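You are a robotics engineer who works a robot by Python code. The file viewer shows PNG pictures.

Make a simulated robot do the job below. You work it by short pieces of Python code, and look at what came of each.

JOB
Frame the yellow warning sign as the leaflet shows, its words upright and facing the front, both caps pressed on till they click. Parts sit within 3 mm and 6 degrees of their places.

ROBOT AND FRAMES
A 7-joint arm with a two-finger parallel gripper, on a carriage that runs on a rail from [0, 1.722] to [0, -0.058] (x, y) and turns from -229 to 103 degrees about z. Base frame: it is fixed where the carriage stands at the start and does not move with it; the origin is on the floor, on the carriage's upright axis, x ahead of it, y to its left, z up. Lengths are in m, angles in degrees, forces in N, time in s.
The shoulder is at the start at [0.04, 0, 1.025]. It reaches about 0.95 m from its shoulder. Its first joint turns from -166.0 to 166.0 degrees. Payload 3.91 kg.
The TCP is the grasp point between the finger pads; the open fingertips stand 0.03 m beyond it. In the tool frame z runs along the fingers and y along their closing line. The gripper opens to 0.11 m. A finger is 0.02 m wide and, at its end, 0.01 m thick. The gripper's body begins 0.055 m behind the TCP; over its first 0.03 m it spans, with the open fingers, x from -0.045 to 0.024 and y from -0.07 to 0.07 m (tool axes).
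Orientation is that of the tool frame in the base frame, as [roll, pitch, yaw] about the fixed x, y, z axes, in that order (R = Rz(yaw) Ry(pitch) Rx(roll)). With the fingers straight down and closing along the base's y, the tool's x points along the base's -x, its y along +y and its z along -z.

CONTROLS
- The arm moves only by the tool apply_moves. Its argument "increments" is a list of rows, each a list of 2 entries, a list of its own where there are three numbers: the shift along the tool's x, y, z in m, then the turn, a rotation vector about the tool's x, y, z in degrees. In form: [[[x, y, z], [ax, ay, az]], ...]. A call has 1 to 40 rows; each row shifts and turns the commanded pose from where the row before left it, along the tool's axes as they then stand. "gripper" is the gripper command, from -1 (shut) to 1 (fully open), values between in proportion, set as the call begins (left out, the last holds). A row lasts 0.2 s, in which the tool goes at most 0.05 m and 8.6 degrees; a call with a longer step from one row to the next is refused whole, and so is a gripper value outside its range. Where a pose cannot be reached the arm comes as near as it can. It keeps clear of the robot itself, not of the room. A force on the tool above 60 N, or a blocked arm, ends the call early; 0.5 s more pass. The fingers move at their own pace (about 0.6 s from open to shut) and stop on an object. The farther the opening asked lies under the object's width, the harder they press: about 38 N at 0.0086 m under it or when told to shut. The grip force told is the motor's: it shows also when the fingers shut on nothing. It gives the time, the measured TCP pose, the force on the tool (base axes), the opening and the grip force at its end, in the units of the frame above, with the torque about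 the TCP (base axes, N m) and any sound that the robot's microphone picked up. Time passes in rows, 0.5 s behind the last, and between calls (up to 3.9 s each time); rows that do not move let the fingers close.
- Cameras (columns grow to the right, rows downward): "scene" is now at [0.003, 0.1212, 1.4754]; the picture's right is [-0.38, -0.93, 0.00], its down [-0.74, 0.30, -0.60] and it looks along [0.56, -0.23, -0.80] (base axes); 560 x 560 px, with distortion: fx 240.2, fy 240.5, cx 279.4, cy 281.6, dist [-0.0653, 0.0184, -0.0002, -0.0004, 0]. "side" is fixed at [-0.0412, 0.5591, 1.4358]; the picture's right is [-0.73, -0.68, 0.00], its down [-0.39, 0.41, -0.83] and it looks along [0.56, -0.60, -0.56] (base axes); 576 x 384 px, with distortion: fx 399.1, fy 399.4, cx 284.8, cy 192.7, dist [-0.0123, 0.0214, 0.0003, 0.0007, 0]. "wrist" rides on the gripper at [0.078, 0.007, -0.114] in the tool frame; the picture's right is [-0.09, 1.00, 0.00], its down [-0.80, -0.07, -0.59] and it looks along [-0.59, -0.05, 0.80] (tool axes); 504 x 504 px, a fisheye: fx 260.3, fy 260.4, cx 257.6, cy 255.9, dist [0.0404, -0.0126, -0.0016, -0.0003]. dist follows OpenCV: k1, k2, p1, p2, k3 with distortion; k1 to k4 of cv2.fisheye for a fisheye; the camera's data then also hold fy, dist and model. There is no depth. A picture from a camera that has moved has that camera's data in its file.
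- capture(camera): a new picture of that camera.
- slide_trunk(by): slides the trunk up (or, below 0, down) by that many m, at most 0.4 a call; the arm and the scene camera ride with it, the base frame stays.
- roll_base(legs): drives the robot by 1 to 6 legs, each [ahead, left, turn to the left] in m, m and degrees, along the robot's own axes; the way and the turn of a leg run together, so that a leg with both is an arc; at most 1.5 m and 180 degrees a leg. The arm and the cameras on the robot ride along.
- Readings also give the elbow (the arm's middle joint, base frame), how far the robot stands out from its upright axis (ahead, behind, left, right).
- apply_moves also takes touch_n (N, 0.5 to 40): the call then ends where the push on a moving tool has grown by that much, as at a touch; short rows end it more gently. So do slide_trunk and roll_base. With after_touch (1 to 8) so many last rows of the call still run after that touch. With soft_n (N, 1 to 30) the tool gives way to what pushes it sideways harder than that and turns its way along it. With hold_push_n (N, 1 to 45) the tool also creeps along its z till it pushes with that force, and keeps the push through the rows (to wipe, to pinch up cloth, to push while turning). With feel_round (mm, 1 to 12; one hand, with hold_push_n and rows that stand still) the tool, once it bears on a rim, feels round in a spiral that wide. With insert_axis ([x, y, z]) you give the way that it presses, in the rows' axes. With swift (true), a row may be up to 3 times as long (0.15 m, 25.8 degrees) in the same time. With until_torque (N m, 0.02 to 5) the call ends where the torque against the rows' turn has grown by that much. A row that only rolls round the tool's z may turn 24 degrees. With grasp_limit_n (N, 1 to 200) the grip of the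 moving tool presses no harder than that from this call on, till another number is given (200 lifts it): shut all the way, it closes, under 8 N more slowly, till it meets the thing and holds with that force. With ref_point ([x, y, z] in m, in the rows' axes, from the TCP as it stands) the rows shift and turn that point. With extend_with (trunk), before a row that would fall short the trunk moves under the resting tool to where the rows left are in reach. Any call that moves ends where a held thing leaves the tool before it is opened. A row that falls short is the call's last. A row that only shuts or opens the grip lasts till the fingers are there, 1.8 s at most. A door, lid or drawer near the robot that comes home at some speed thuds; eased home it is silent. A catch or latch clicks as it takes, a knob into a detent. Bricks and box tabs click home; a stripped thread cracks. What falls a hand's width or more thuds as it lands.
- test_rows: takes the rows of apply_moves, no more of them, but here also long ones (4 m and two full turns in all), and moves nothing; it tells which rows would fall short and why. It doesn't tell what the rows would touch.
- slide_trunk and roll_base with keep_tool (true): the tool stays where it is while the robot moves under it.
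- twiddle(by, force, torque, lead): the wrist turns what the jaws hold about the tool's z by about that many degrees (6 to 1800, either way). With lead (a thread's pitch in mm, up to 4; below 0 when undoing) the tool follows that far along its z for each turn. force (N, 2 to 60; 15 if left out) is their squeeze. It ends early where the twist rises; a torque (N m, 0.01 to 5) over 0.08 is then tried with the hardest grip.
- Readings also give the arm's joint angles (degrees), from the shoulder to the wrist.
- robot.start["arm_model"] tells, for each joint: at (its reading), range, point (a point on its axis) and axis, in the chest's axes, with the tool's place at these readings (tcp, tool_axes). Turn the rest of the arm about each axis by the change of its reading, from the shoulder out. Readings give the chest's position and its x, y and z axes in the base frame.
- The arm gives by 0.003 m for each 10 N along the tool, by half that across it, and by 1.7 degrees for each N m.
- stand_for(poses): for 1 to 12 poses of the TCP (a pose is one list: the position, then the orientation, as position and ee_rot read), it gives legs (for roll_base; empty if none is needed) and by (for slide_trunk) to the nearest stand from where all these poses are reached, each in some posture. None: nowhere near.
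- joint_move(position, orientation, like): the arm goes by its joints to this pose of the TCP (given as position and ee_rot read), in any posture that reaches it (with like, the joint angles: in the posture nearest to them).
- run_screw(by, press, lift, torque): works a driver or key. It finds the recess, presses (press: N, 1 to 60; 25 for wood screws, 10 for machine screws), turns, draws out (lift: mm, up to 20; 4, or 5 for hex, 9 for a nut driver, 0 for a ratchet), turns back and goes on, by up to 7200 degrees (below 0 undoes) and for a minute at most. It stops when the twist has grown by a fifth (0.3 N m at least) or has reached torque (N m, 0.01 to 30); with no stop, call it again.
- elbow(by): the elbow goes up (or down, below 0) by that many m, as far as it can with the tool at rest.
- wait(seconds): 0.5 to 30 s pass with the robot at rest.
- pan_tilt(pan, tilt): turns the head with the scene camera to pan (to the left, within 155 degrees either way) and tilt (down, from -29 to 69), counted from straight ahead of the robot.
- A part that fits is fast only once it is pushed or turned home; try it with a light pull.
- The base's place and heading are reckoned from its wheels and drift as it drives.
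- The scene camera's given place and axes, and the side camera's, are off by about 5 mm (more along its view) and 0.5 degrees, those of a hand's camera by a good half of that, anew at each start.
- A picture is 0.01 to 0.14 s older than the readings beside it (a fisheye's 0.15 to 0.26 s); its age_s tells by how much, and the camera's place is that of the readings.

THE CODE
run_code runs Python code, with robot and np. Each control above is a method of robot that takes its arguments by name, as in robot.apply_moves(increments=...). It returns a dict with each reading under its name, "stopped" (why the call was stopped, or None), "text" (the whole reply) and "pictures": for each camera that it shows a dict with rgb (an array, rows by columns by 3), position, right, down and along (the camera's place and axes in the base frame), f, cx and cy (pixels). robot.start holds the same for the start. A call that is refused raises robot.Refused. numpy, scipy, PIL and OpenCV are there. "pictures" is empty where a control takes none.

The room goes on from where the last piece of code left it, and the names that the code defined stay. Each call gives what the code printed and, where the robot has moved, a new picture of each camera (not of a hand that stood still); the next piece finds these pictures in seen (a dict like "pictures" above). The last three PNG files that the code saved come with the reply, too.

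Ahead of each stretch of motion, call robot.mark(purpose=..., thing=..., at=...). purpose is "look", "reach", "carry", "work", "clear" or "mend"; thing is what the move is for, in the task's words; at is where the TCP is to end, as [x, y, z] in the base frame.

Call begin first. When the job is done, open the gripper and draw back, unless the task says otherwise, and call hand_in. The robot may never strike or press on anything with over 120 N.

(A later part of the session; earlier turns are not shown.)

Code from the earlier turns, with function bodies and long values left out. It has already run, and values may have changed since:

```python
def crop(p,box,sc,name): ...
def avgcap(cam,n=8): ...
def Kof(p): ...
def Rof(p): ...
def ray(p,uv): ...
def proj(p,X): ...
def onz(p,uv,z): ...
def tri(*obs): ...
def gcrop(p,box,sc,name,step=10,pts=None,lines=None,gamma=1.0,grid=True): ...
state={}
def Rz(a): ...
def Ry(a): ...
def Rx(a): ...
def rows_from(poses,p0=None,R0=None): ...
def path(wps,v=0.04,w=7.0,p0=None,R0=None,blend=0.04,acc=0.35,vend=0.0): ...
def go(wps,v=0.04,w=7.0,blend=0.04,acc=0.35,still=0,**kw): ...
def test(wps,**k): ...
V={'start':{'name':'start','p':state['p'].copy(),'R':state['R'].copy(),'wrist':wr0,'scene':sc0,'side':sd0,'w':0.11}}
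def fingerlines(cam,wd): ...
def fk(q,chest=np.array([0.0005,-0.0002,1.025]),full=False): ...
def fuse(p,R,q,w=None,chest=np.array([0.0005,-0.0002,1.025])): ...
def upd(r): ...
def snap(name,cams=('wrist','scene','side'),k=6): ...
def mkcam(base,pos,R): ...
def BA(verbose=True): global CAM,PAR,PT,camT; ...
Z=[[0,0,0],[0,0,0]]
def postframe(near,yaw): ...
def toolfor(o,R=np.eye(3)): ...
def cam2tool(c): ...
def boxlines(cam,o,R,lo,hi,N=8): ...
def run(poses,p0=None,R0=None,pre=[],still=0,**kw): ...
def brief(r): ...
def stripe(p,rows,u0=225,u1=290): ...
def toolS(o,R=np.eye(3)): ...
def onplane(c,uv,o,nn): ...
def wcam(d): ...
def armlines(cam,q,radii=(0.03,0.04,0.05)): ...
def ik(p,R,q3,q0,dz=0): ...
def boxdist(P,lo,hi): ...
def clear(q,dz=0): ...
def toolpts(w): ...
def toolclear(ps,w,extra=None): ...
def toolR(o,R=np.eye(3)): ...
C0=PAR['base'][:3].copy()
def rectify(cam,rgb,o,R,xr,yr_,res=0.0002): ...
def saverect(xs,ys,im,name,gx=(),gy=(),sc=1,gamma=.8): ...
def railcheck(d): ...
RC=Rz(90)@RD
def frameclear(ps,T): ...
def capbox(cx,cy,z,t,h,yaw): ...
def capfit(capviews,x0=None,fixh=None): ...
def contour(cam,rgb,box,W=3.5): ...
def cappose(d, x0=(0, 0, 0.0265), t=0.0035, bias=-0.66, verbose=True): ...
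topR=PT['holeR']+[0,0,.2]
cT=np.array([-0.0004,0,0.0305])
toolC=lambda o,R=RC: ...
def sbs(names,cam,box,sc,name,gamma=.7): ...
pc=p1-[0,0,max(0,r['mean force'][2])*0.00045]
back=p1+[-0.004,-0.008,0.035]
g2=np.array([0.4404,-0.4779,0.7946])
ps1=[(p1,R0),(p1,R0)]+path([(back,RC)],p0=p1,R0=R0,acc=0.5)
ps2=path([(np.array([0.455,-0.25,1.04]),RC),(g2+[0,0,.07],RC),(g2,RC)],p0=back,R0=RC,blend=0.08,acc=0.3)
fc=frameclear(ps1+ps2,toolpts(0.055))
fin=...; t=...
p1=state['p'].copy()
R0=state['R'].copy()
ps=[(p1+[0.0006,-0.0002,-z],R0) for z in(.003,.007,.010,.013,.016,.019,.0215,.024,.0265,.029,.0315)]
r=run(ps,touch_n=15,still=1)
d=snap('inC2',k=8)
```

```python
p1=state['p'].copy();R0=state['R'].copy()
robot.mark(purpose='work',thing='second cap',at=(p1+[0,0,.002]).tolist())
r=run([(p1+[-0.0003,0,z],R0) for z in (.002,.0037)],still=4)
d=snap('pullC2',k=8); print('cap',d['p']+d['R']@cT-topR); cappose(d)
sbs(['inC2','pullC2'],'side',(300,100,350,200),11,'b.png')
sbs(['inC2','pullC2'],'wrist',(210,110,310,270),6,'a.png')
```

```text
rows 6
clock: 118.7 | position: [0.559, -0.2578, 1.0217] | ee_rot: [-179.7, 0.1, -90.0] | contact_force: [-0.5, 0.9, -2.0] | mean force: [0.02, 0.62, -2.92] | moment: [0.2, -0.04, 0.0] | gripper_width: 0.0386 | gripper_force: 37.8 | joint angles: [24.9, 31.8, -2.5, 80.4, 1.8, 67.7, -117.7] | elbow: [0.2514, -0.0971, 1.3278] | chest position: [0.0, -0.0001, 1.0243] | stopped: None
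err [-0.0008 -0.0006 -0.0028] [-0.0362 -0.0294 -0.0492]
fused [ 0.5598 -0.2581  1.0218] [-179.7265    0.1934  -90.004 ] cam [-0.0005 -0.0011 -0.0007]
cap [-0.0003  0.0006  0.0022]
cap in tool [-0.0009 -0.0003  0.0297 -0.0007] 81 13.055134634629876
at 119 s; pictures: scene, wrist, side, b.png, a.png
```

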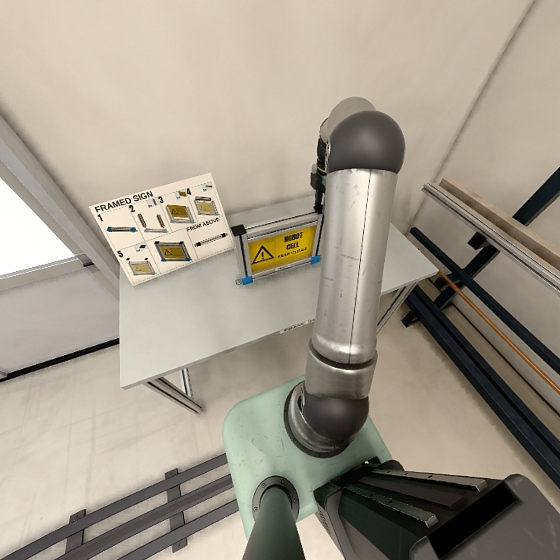

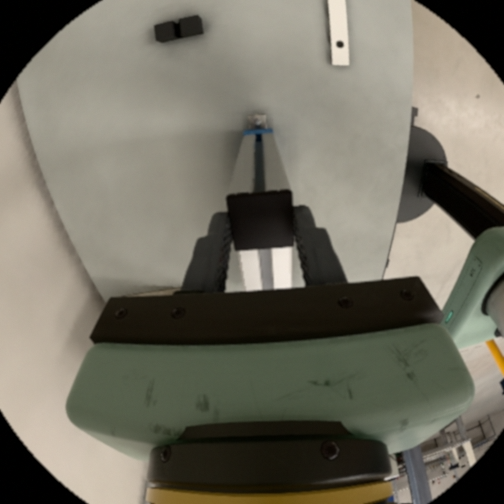

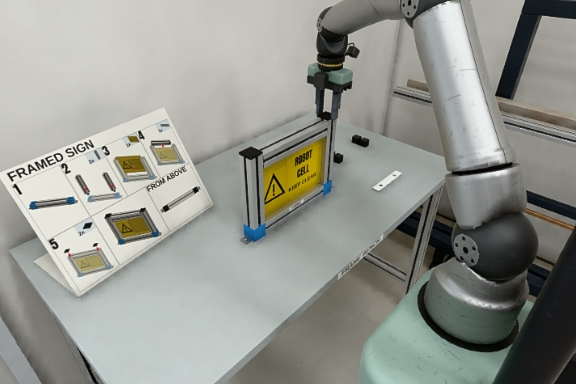

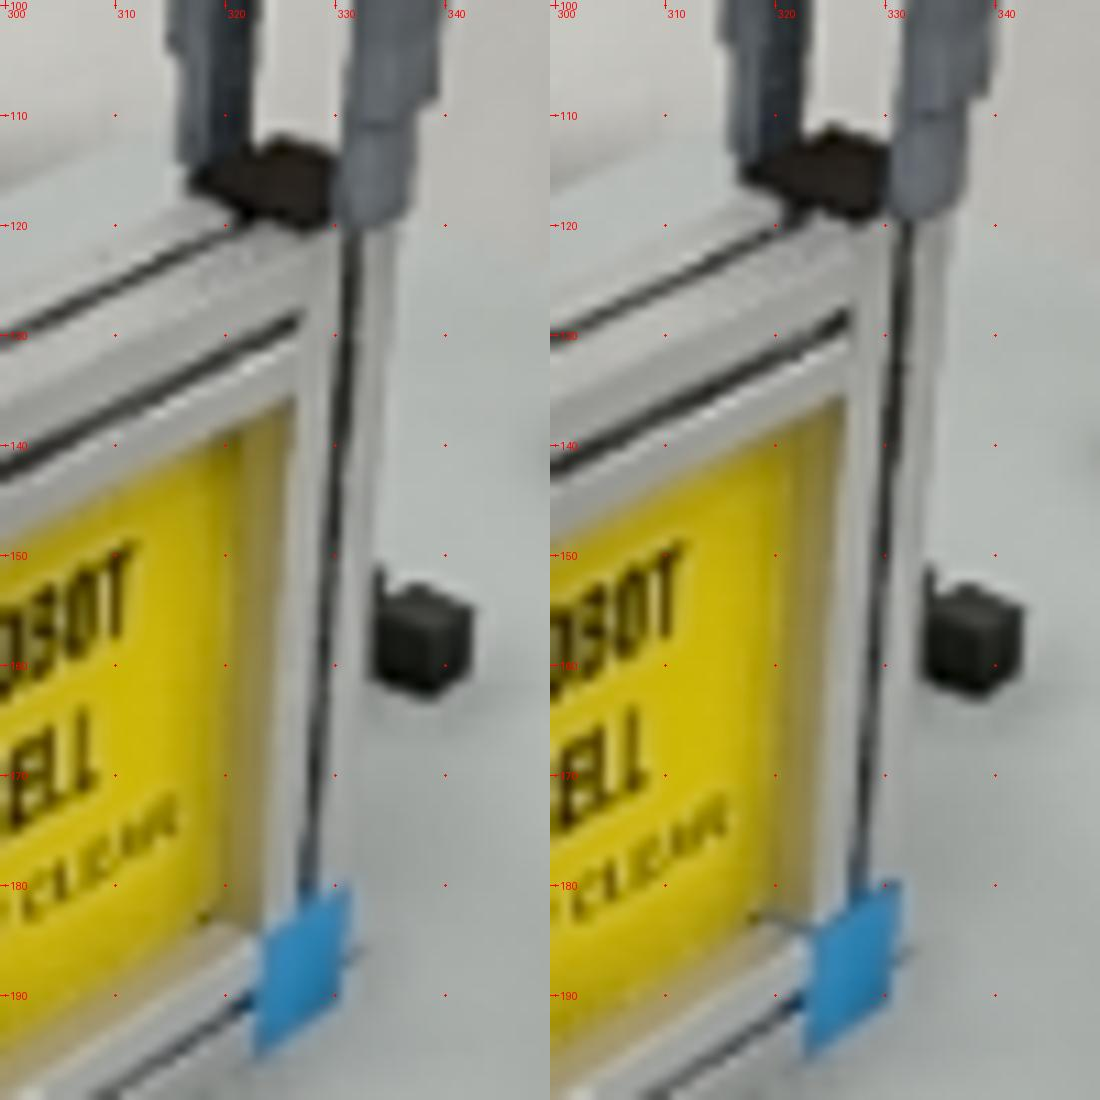

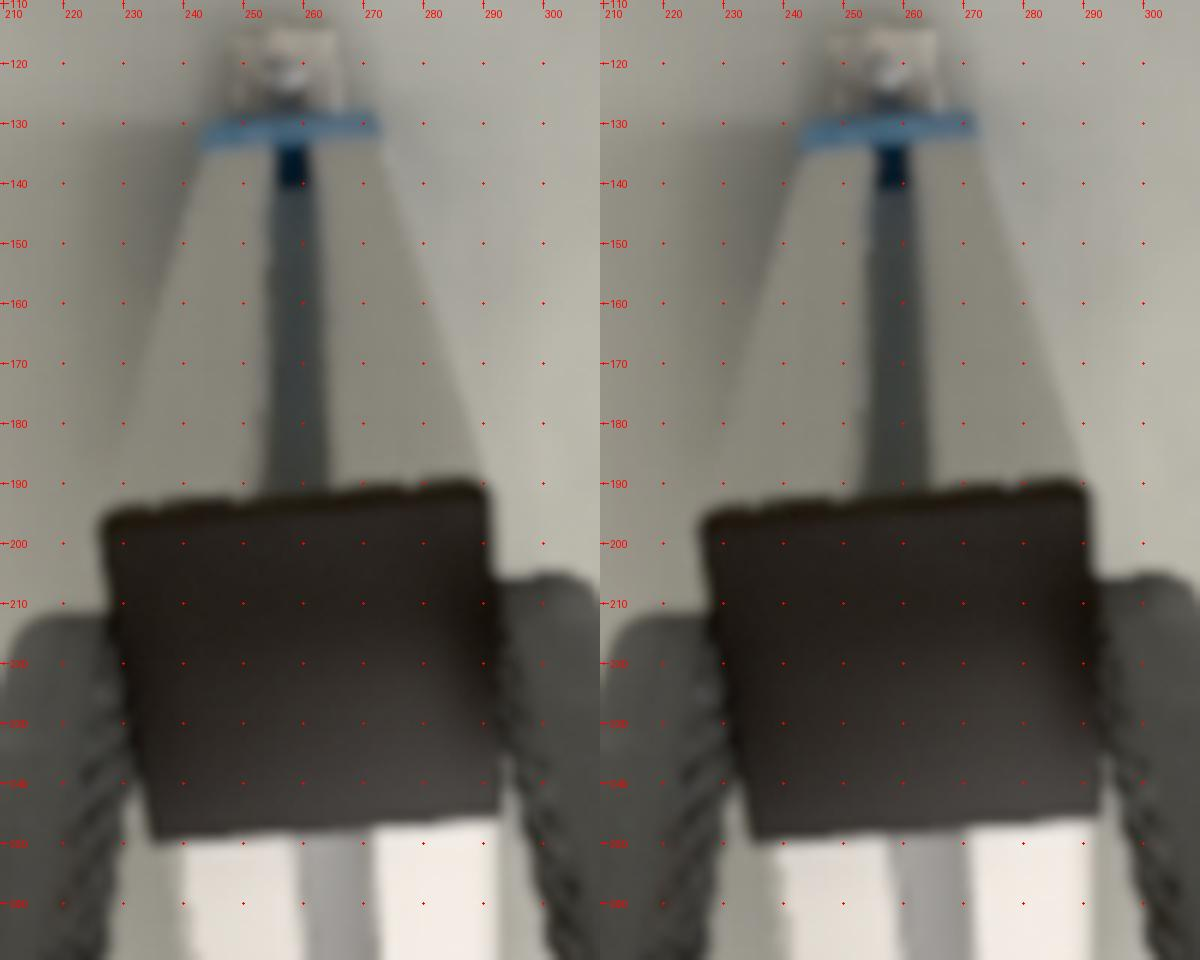

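```python
p1=state['p'].copy();R0=state['R'].copy()
robot.mark(purpose='work',thing='second cap',at=fin[0].tolist())
r=run([(p1+[-0.0002,0,-.003],R0),(p1+[-0.0003,0,-.006],R0)],still=2)
p1=state['p'].copy(); pc=p1-[0,0,max(0,r['mean force'][2])*0.00045]
end=np.array([0.43,-0.38,1.12])
ps=[(p1,R0),(p1,R0)]+path([(p1+[0,0,0.06],RC),(end,RC)],p0=p1,R0=R0,acc=0.35)
print(frameclear(ps,toolpts(0.07)))
robot.mark(purpose='clear',thing='second cap',at=end.tolist())
r=run(ps,pc,R0,gripper=1,still=1)
d=snap('final',k=10)
def model(cam):
    L=[]
    for h in('holeL','holeR'): L+=boxlines(cam,PT[h],np.eye(3),[-.02,-.02,0],[-.02,.02,.2])+boxlines(cam,PT[h],np.eye(3),[-.0195,-.0195,.2035],[.0195,.0195,.2035])
    return L+boxlines(cam,C0,np.eye(3),[-.02,-.12,.16],[-.02,.12,.2])
gcrop(d['side'],(225,100,350,250),7.5,'a.png',lines=model(CAM['side']),grid=False)
gcrop(d['scene'],(220,195,340,295),9,'b.png',lines=model(CAM['scene']),grid=False)
sbs(['preC1','final'],'side',(228,105,345,248),6,'c.png')
```

```text
rows 4
clock: 119.6 | position: [0.5584, -0.2572, 1.0201] | ee_rot: [-179.6, 0.1, -90.0] | contact_force: [0.5, 1.4, 5.9] | mean force: [-0.14, 1.75, 5.77] | moment: [0.24, -0.01, -0.01] | gripper_width: 0.0386 | gripper_force: 38.1 | joint angles: [24.9, 31.9, -2.5, 80.6, 1.7, 67.3, -117.7] | elbow: [0.25, -0.1018, 1.3299] | chest position: [-0.0003, 0.0001, 1.0244] | stopped: None
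err [-0.0004 -0.0002  0.0038] [-0.0861 -0.0766  0.0228]
[0.014  0.014  0.0142 0.0269 0.0513 0.0646 0.0773 0.0978 0.1227 0.1396 0.1454]
rows 12
clock: 122.1 | position: [0.4301, -0.3794, 1.1207] | ee_rot: [-179.8, 0.0, -90.0] | contact_force: [-1.2, 0.0, 0.0] | moment: [-0.01, -0.03, -0.04] | gripper_width: 0.1103 | gripper_force: 0.1 | joint angles: [40.4, 23.0, -5.6, 78.6, 2.3, 78.4, -136.0] | elbow: [0.178, -0.1204, 1.3604] | chest position: [-0.0002, -0.0001, 1.0243] | stopped: None
err [-0.0009  0.0003  0.    ] [-0.0228 -0.1512 -0.0103]
fused [ 0.4292 -0.3796  1.1204] [-179.8755   -0.0057  -89.9846] cam [-0.0002 -0.0001 -0.0011]
at 122 s; pictures: scene, wrist, side, a.png, b.png, c.png
```

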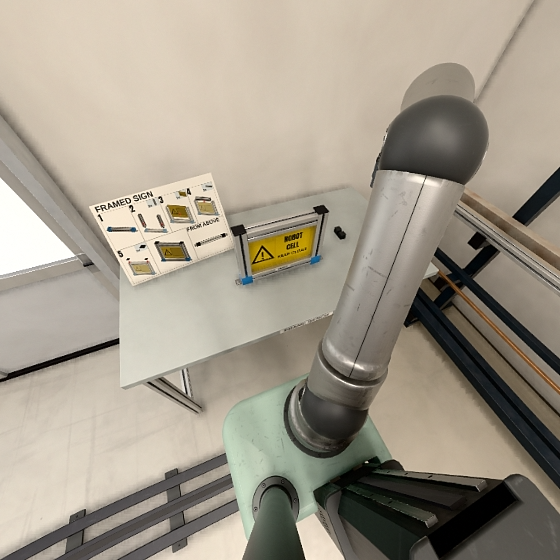

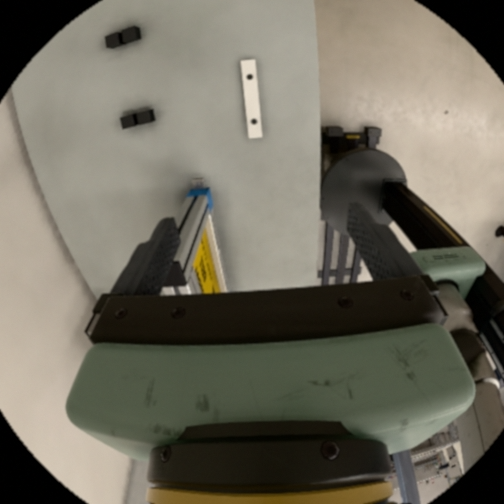

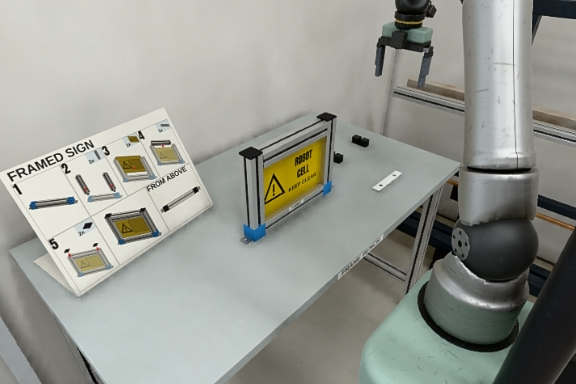

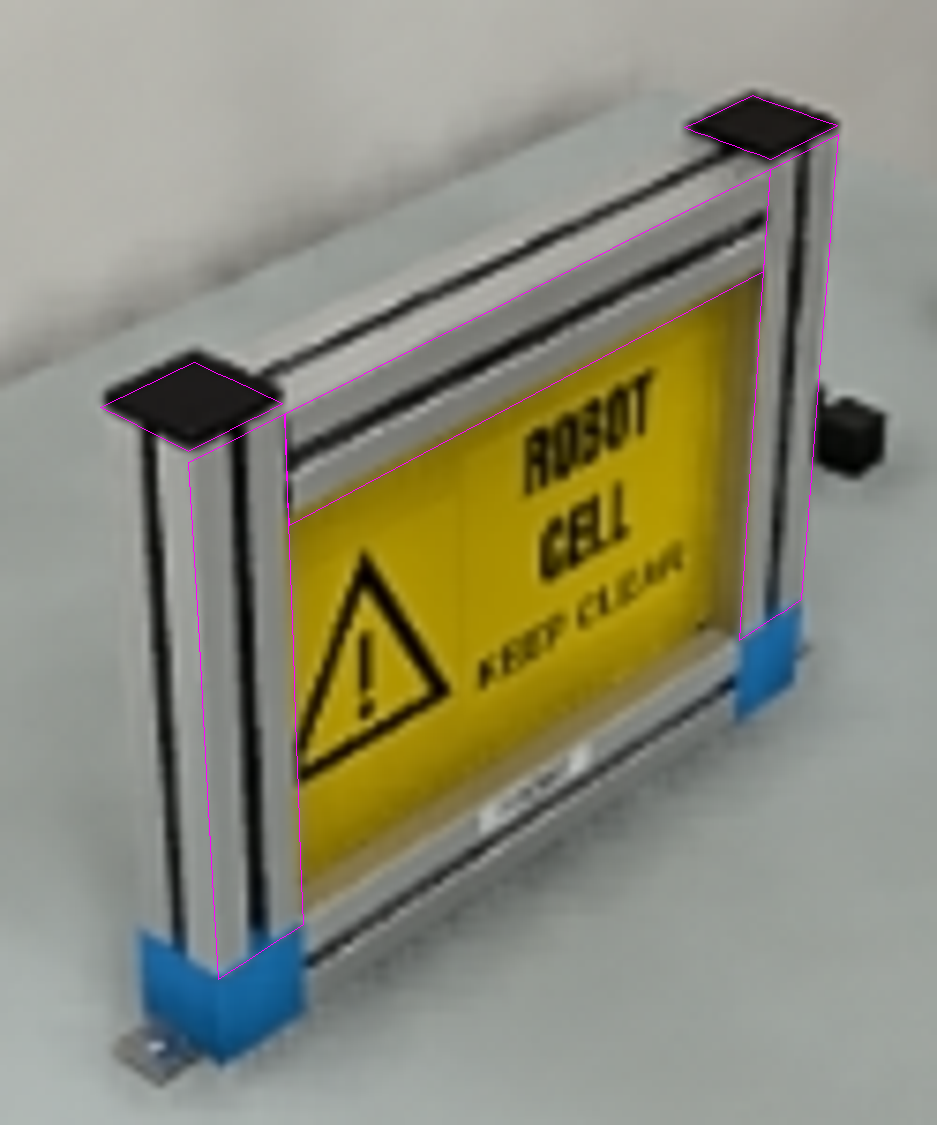

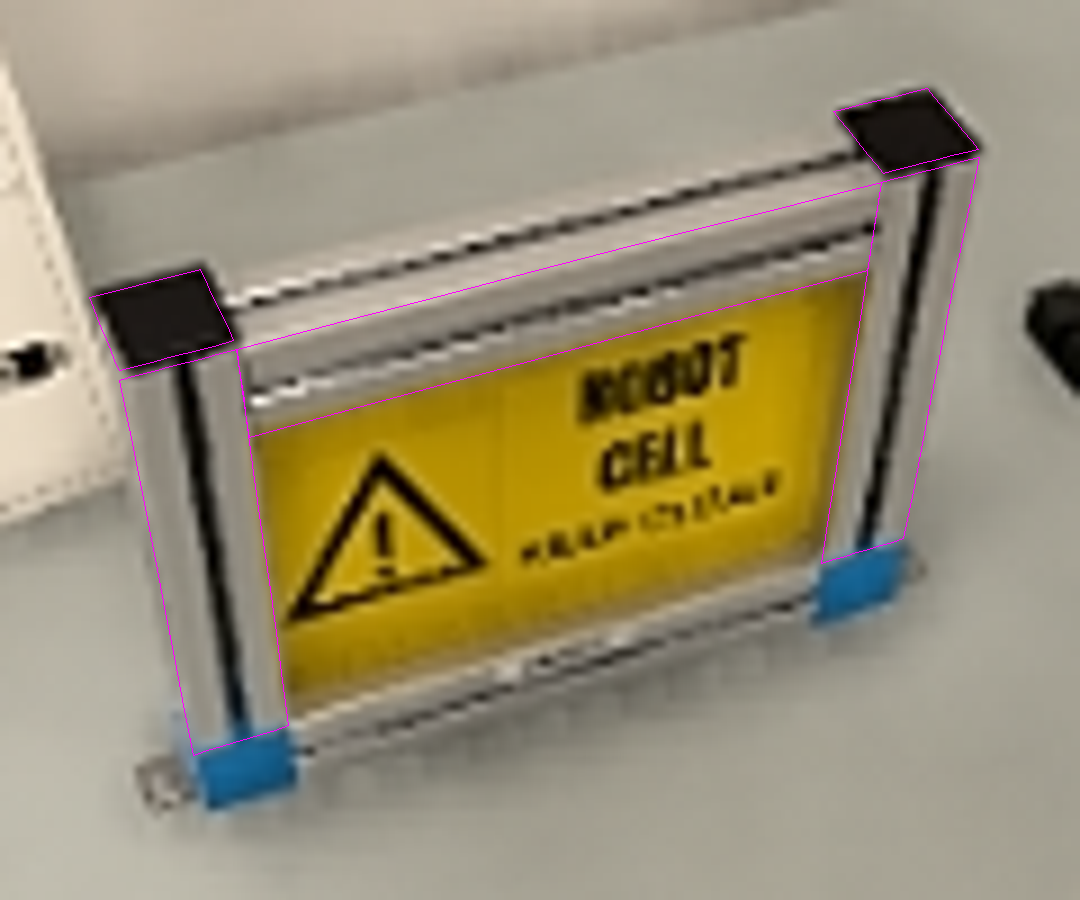

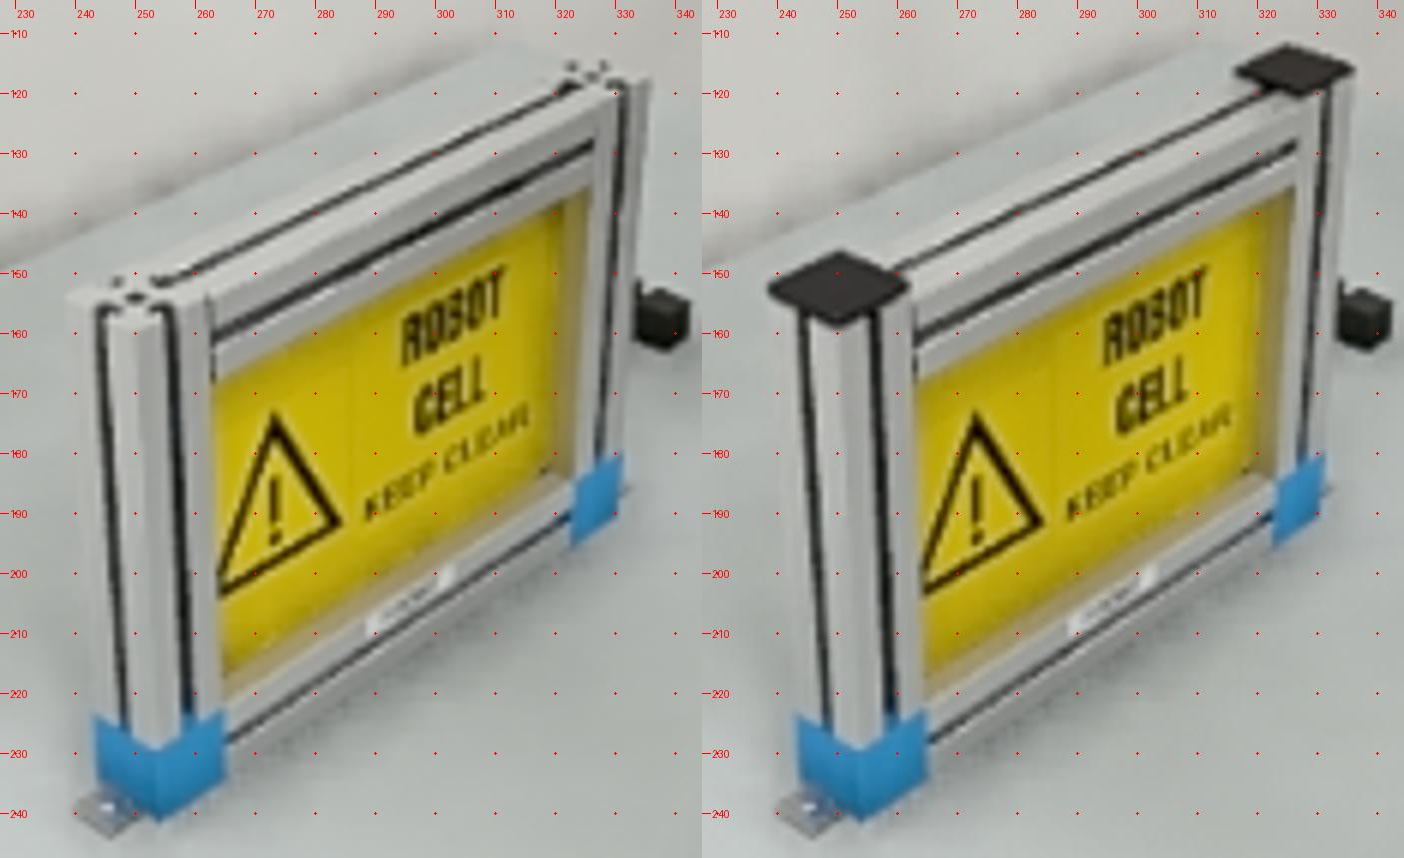

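Request:
hand_in()

```text
Handed in.
```

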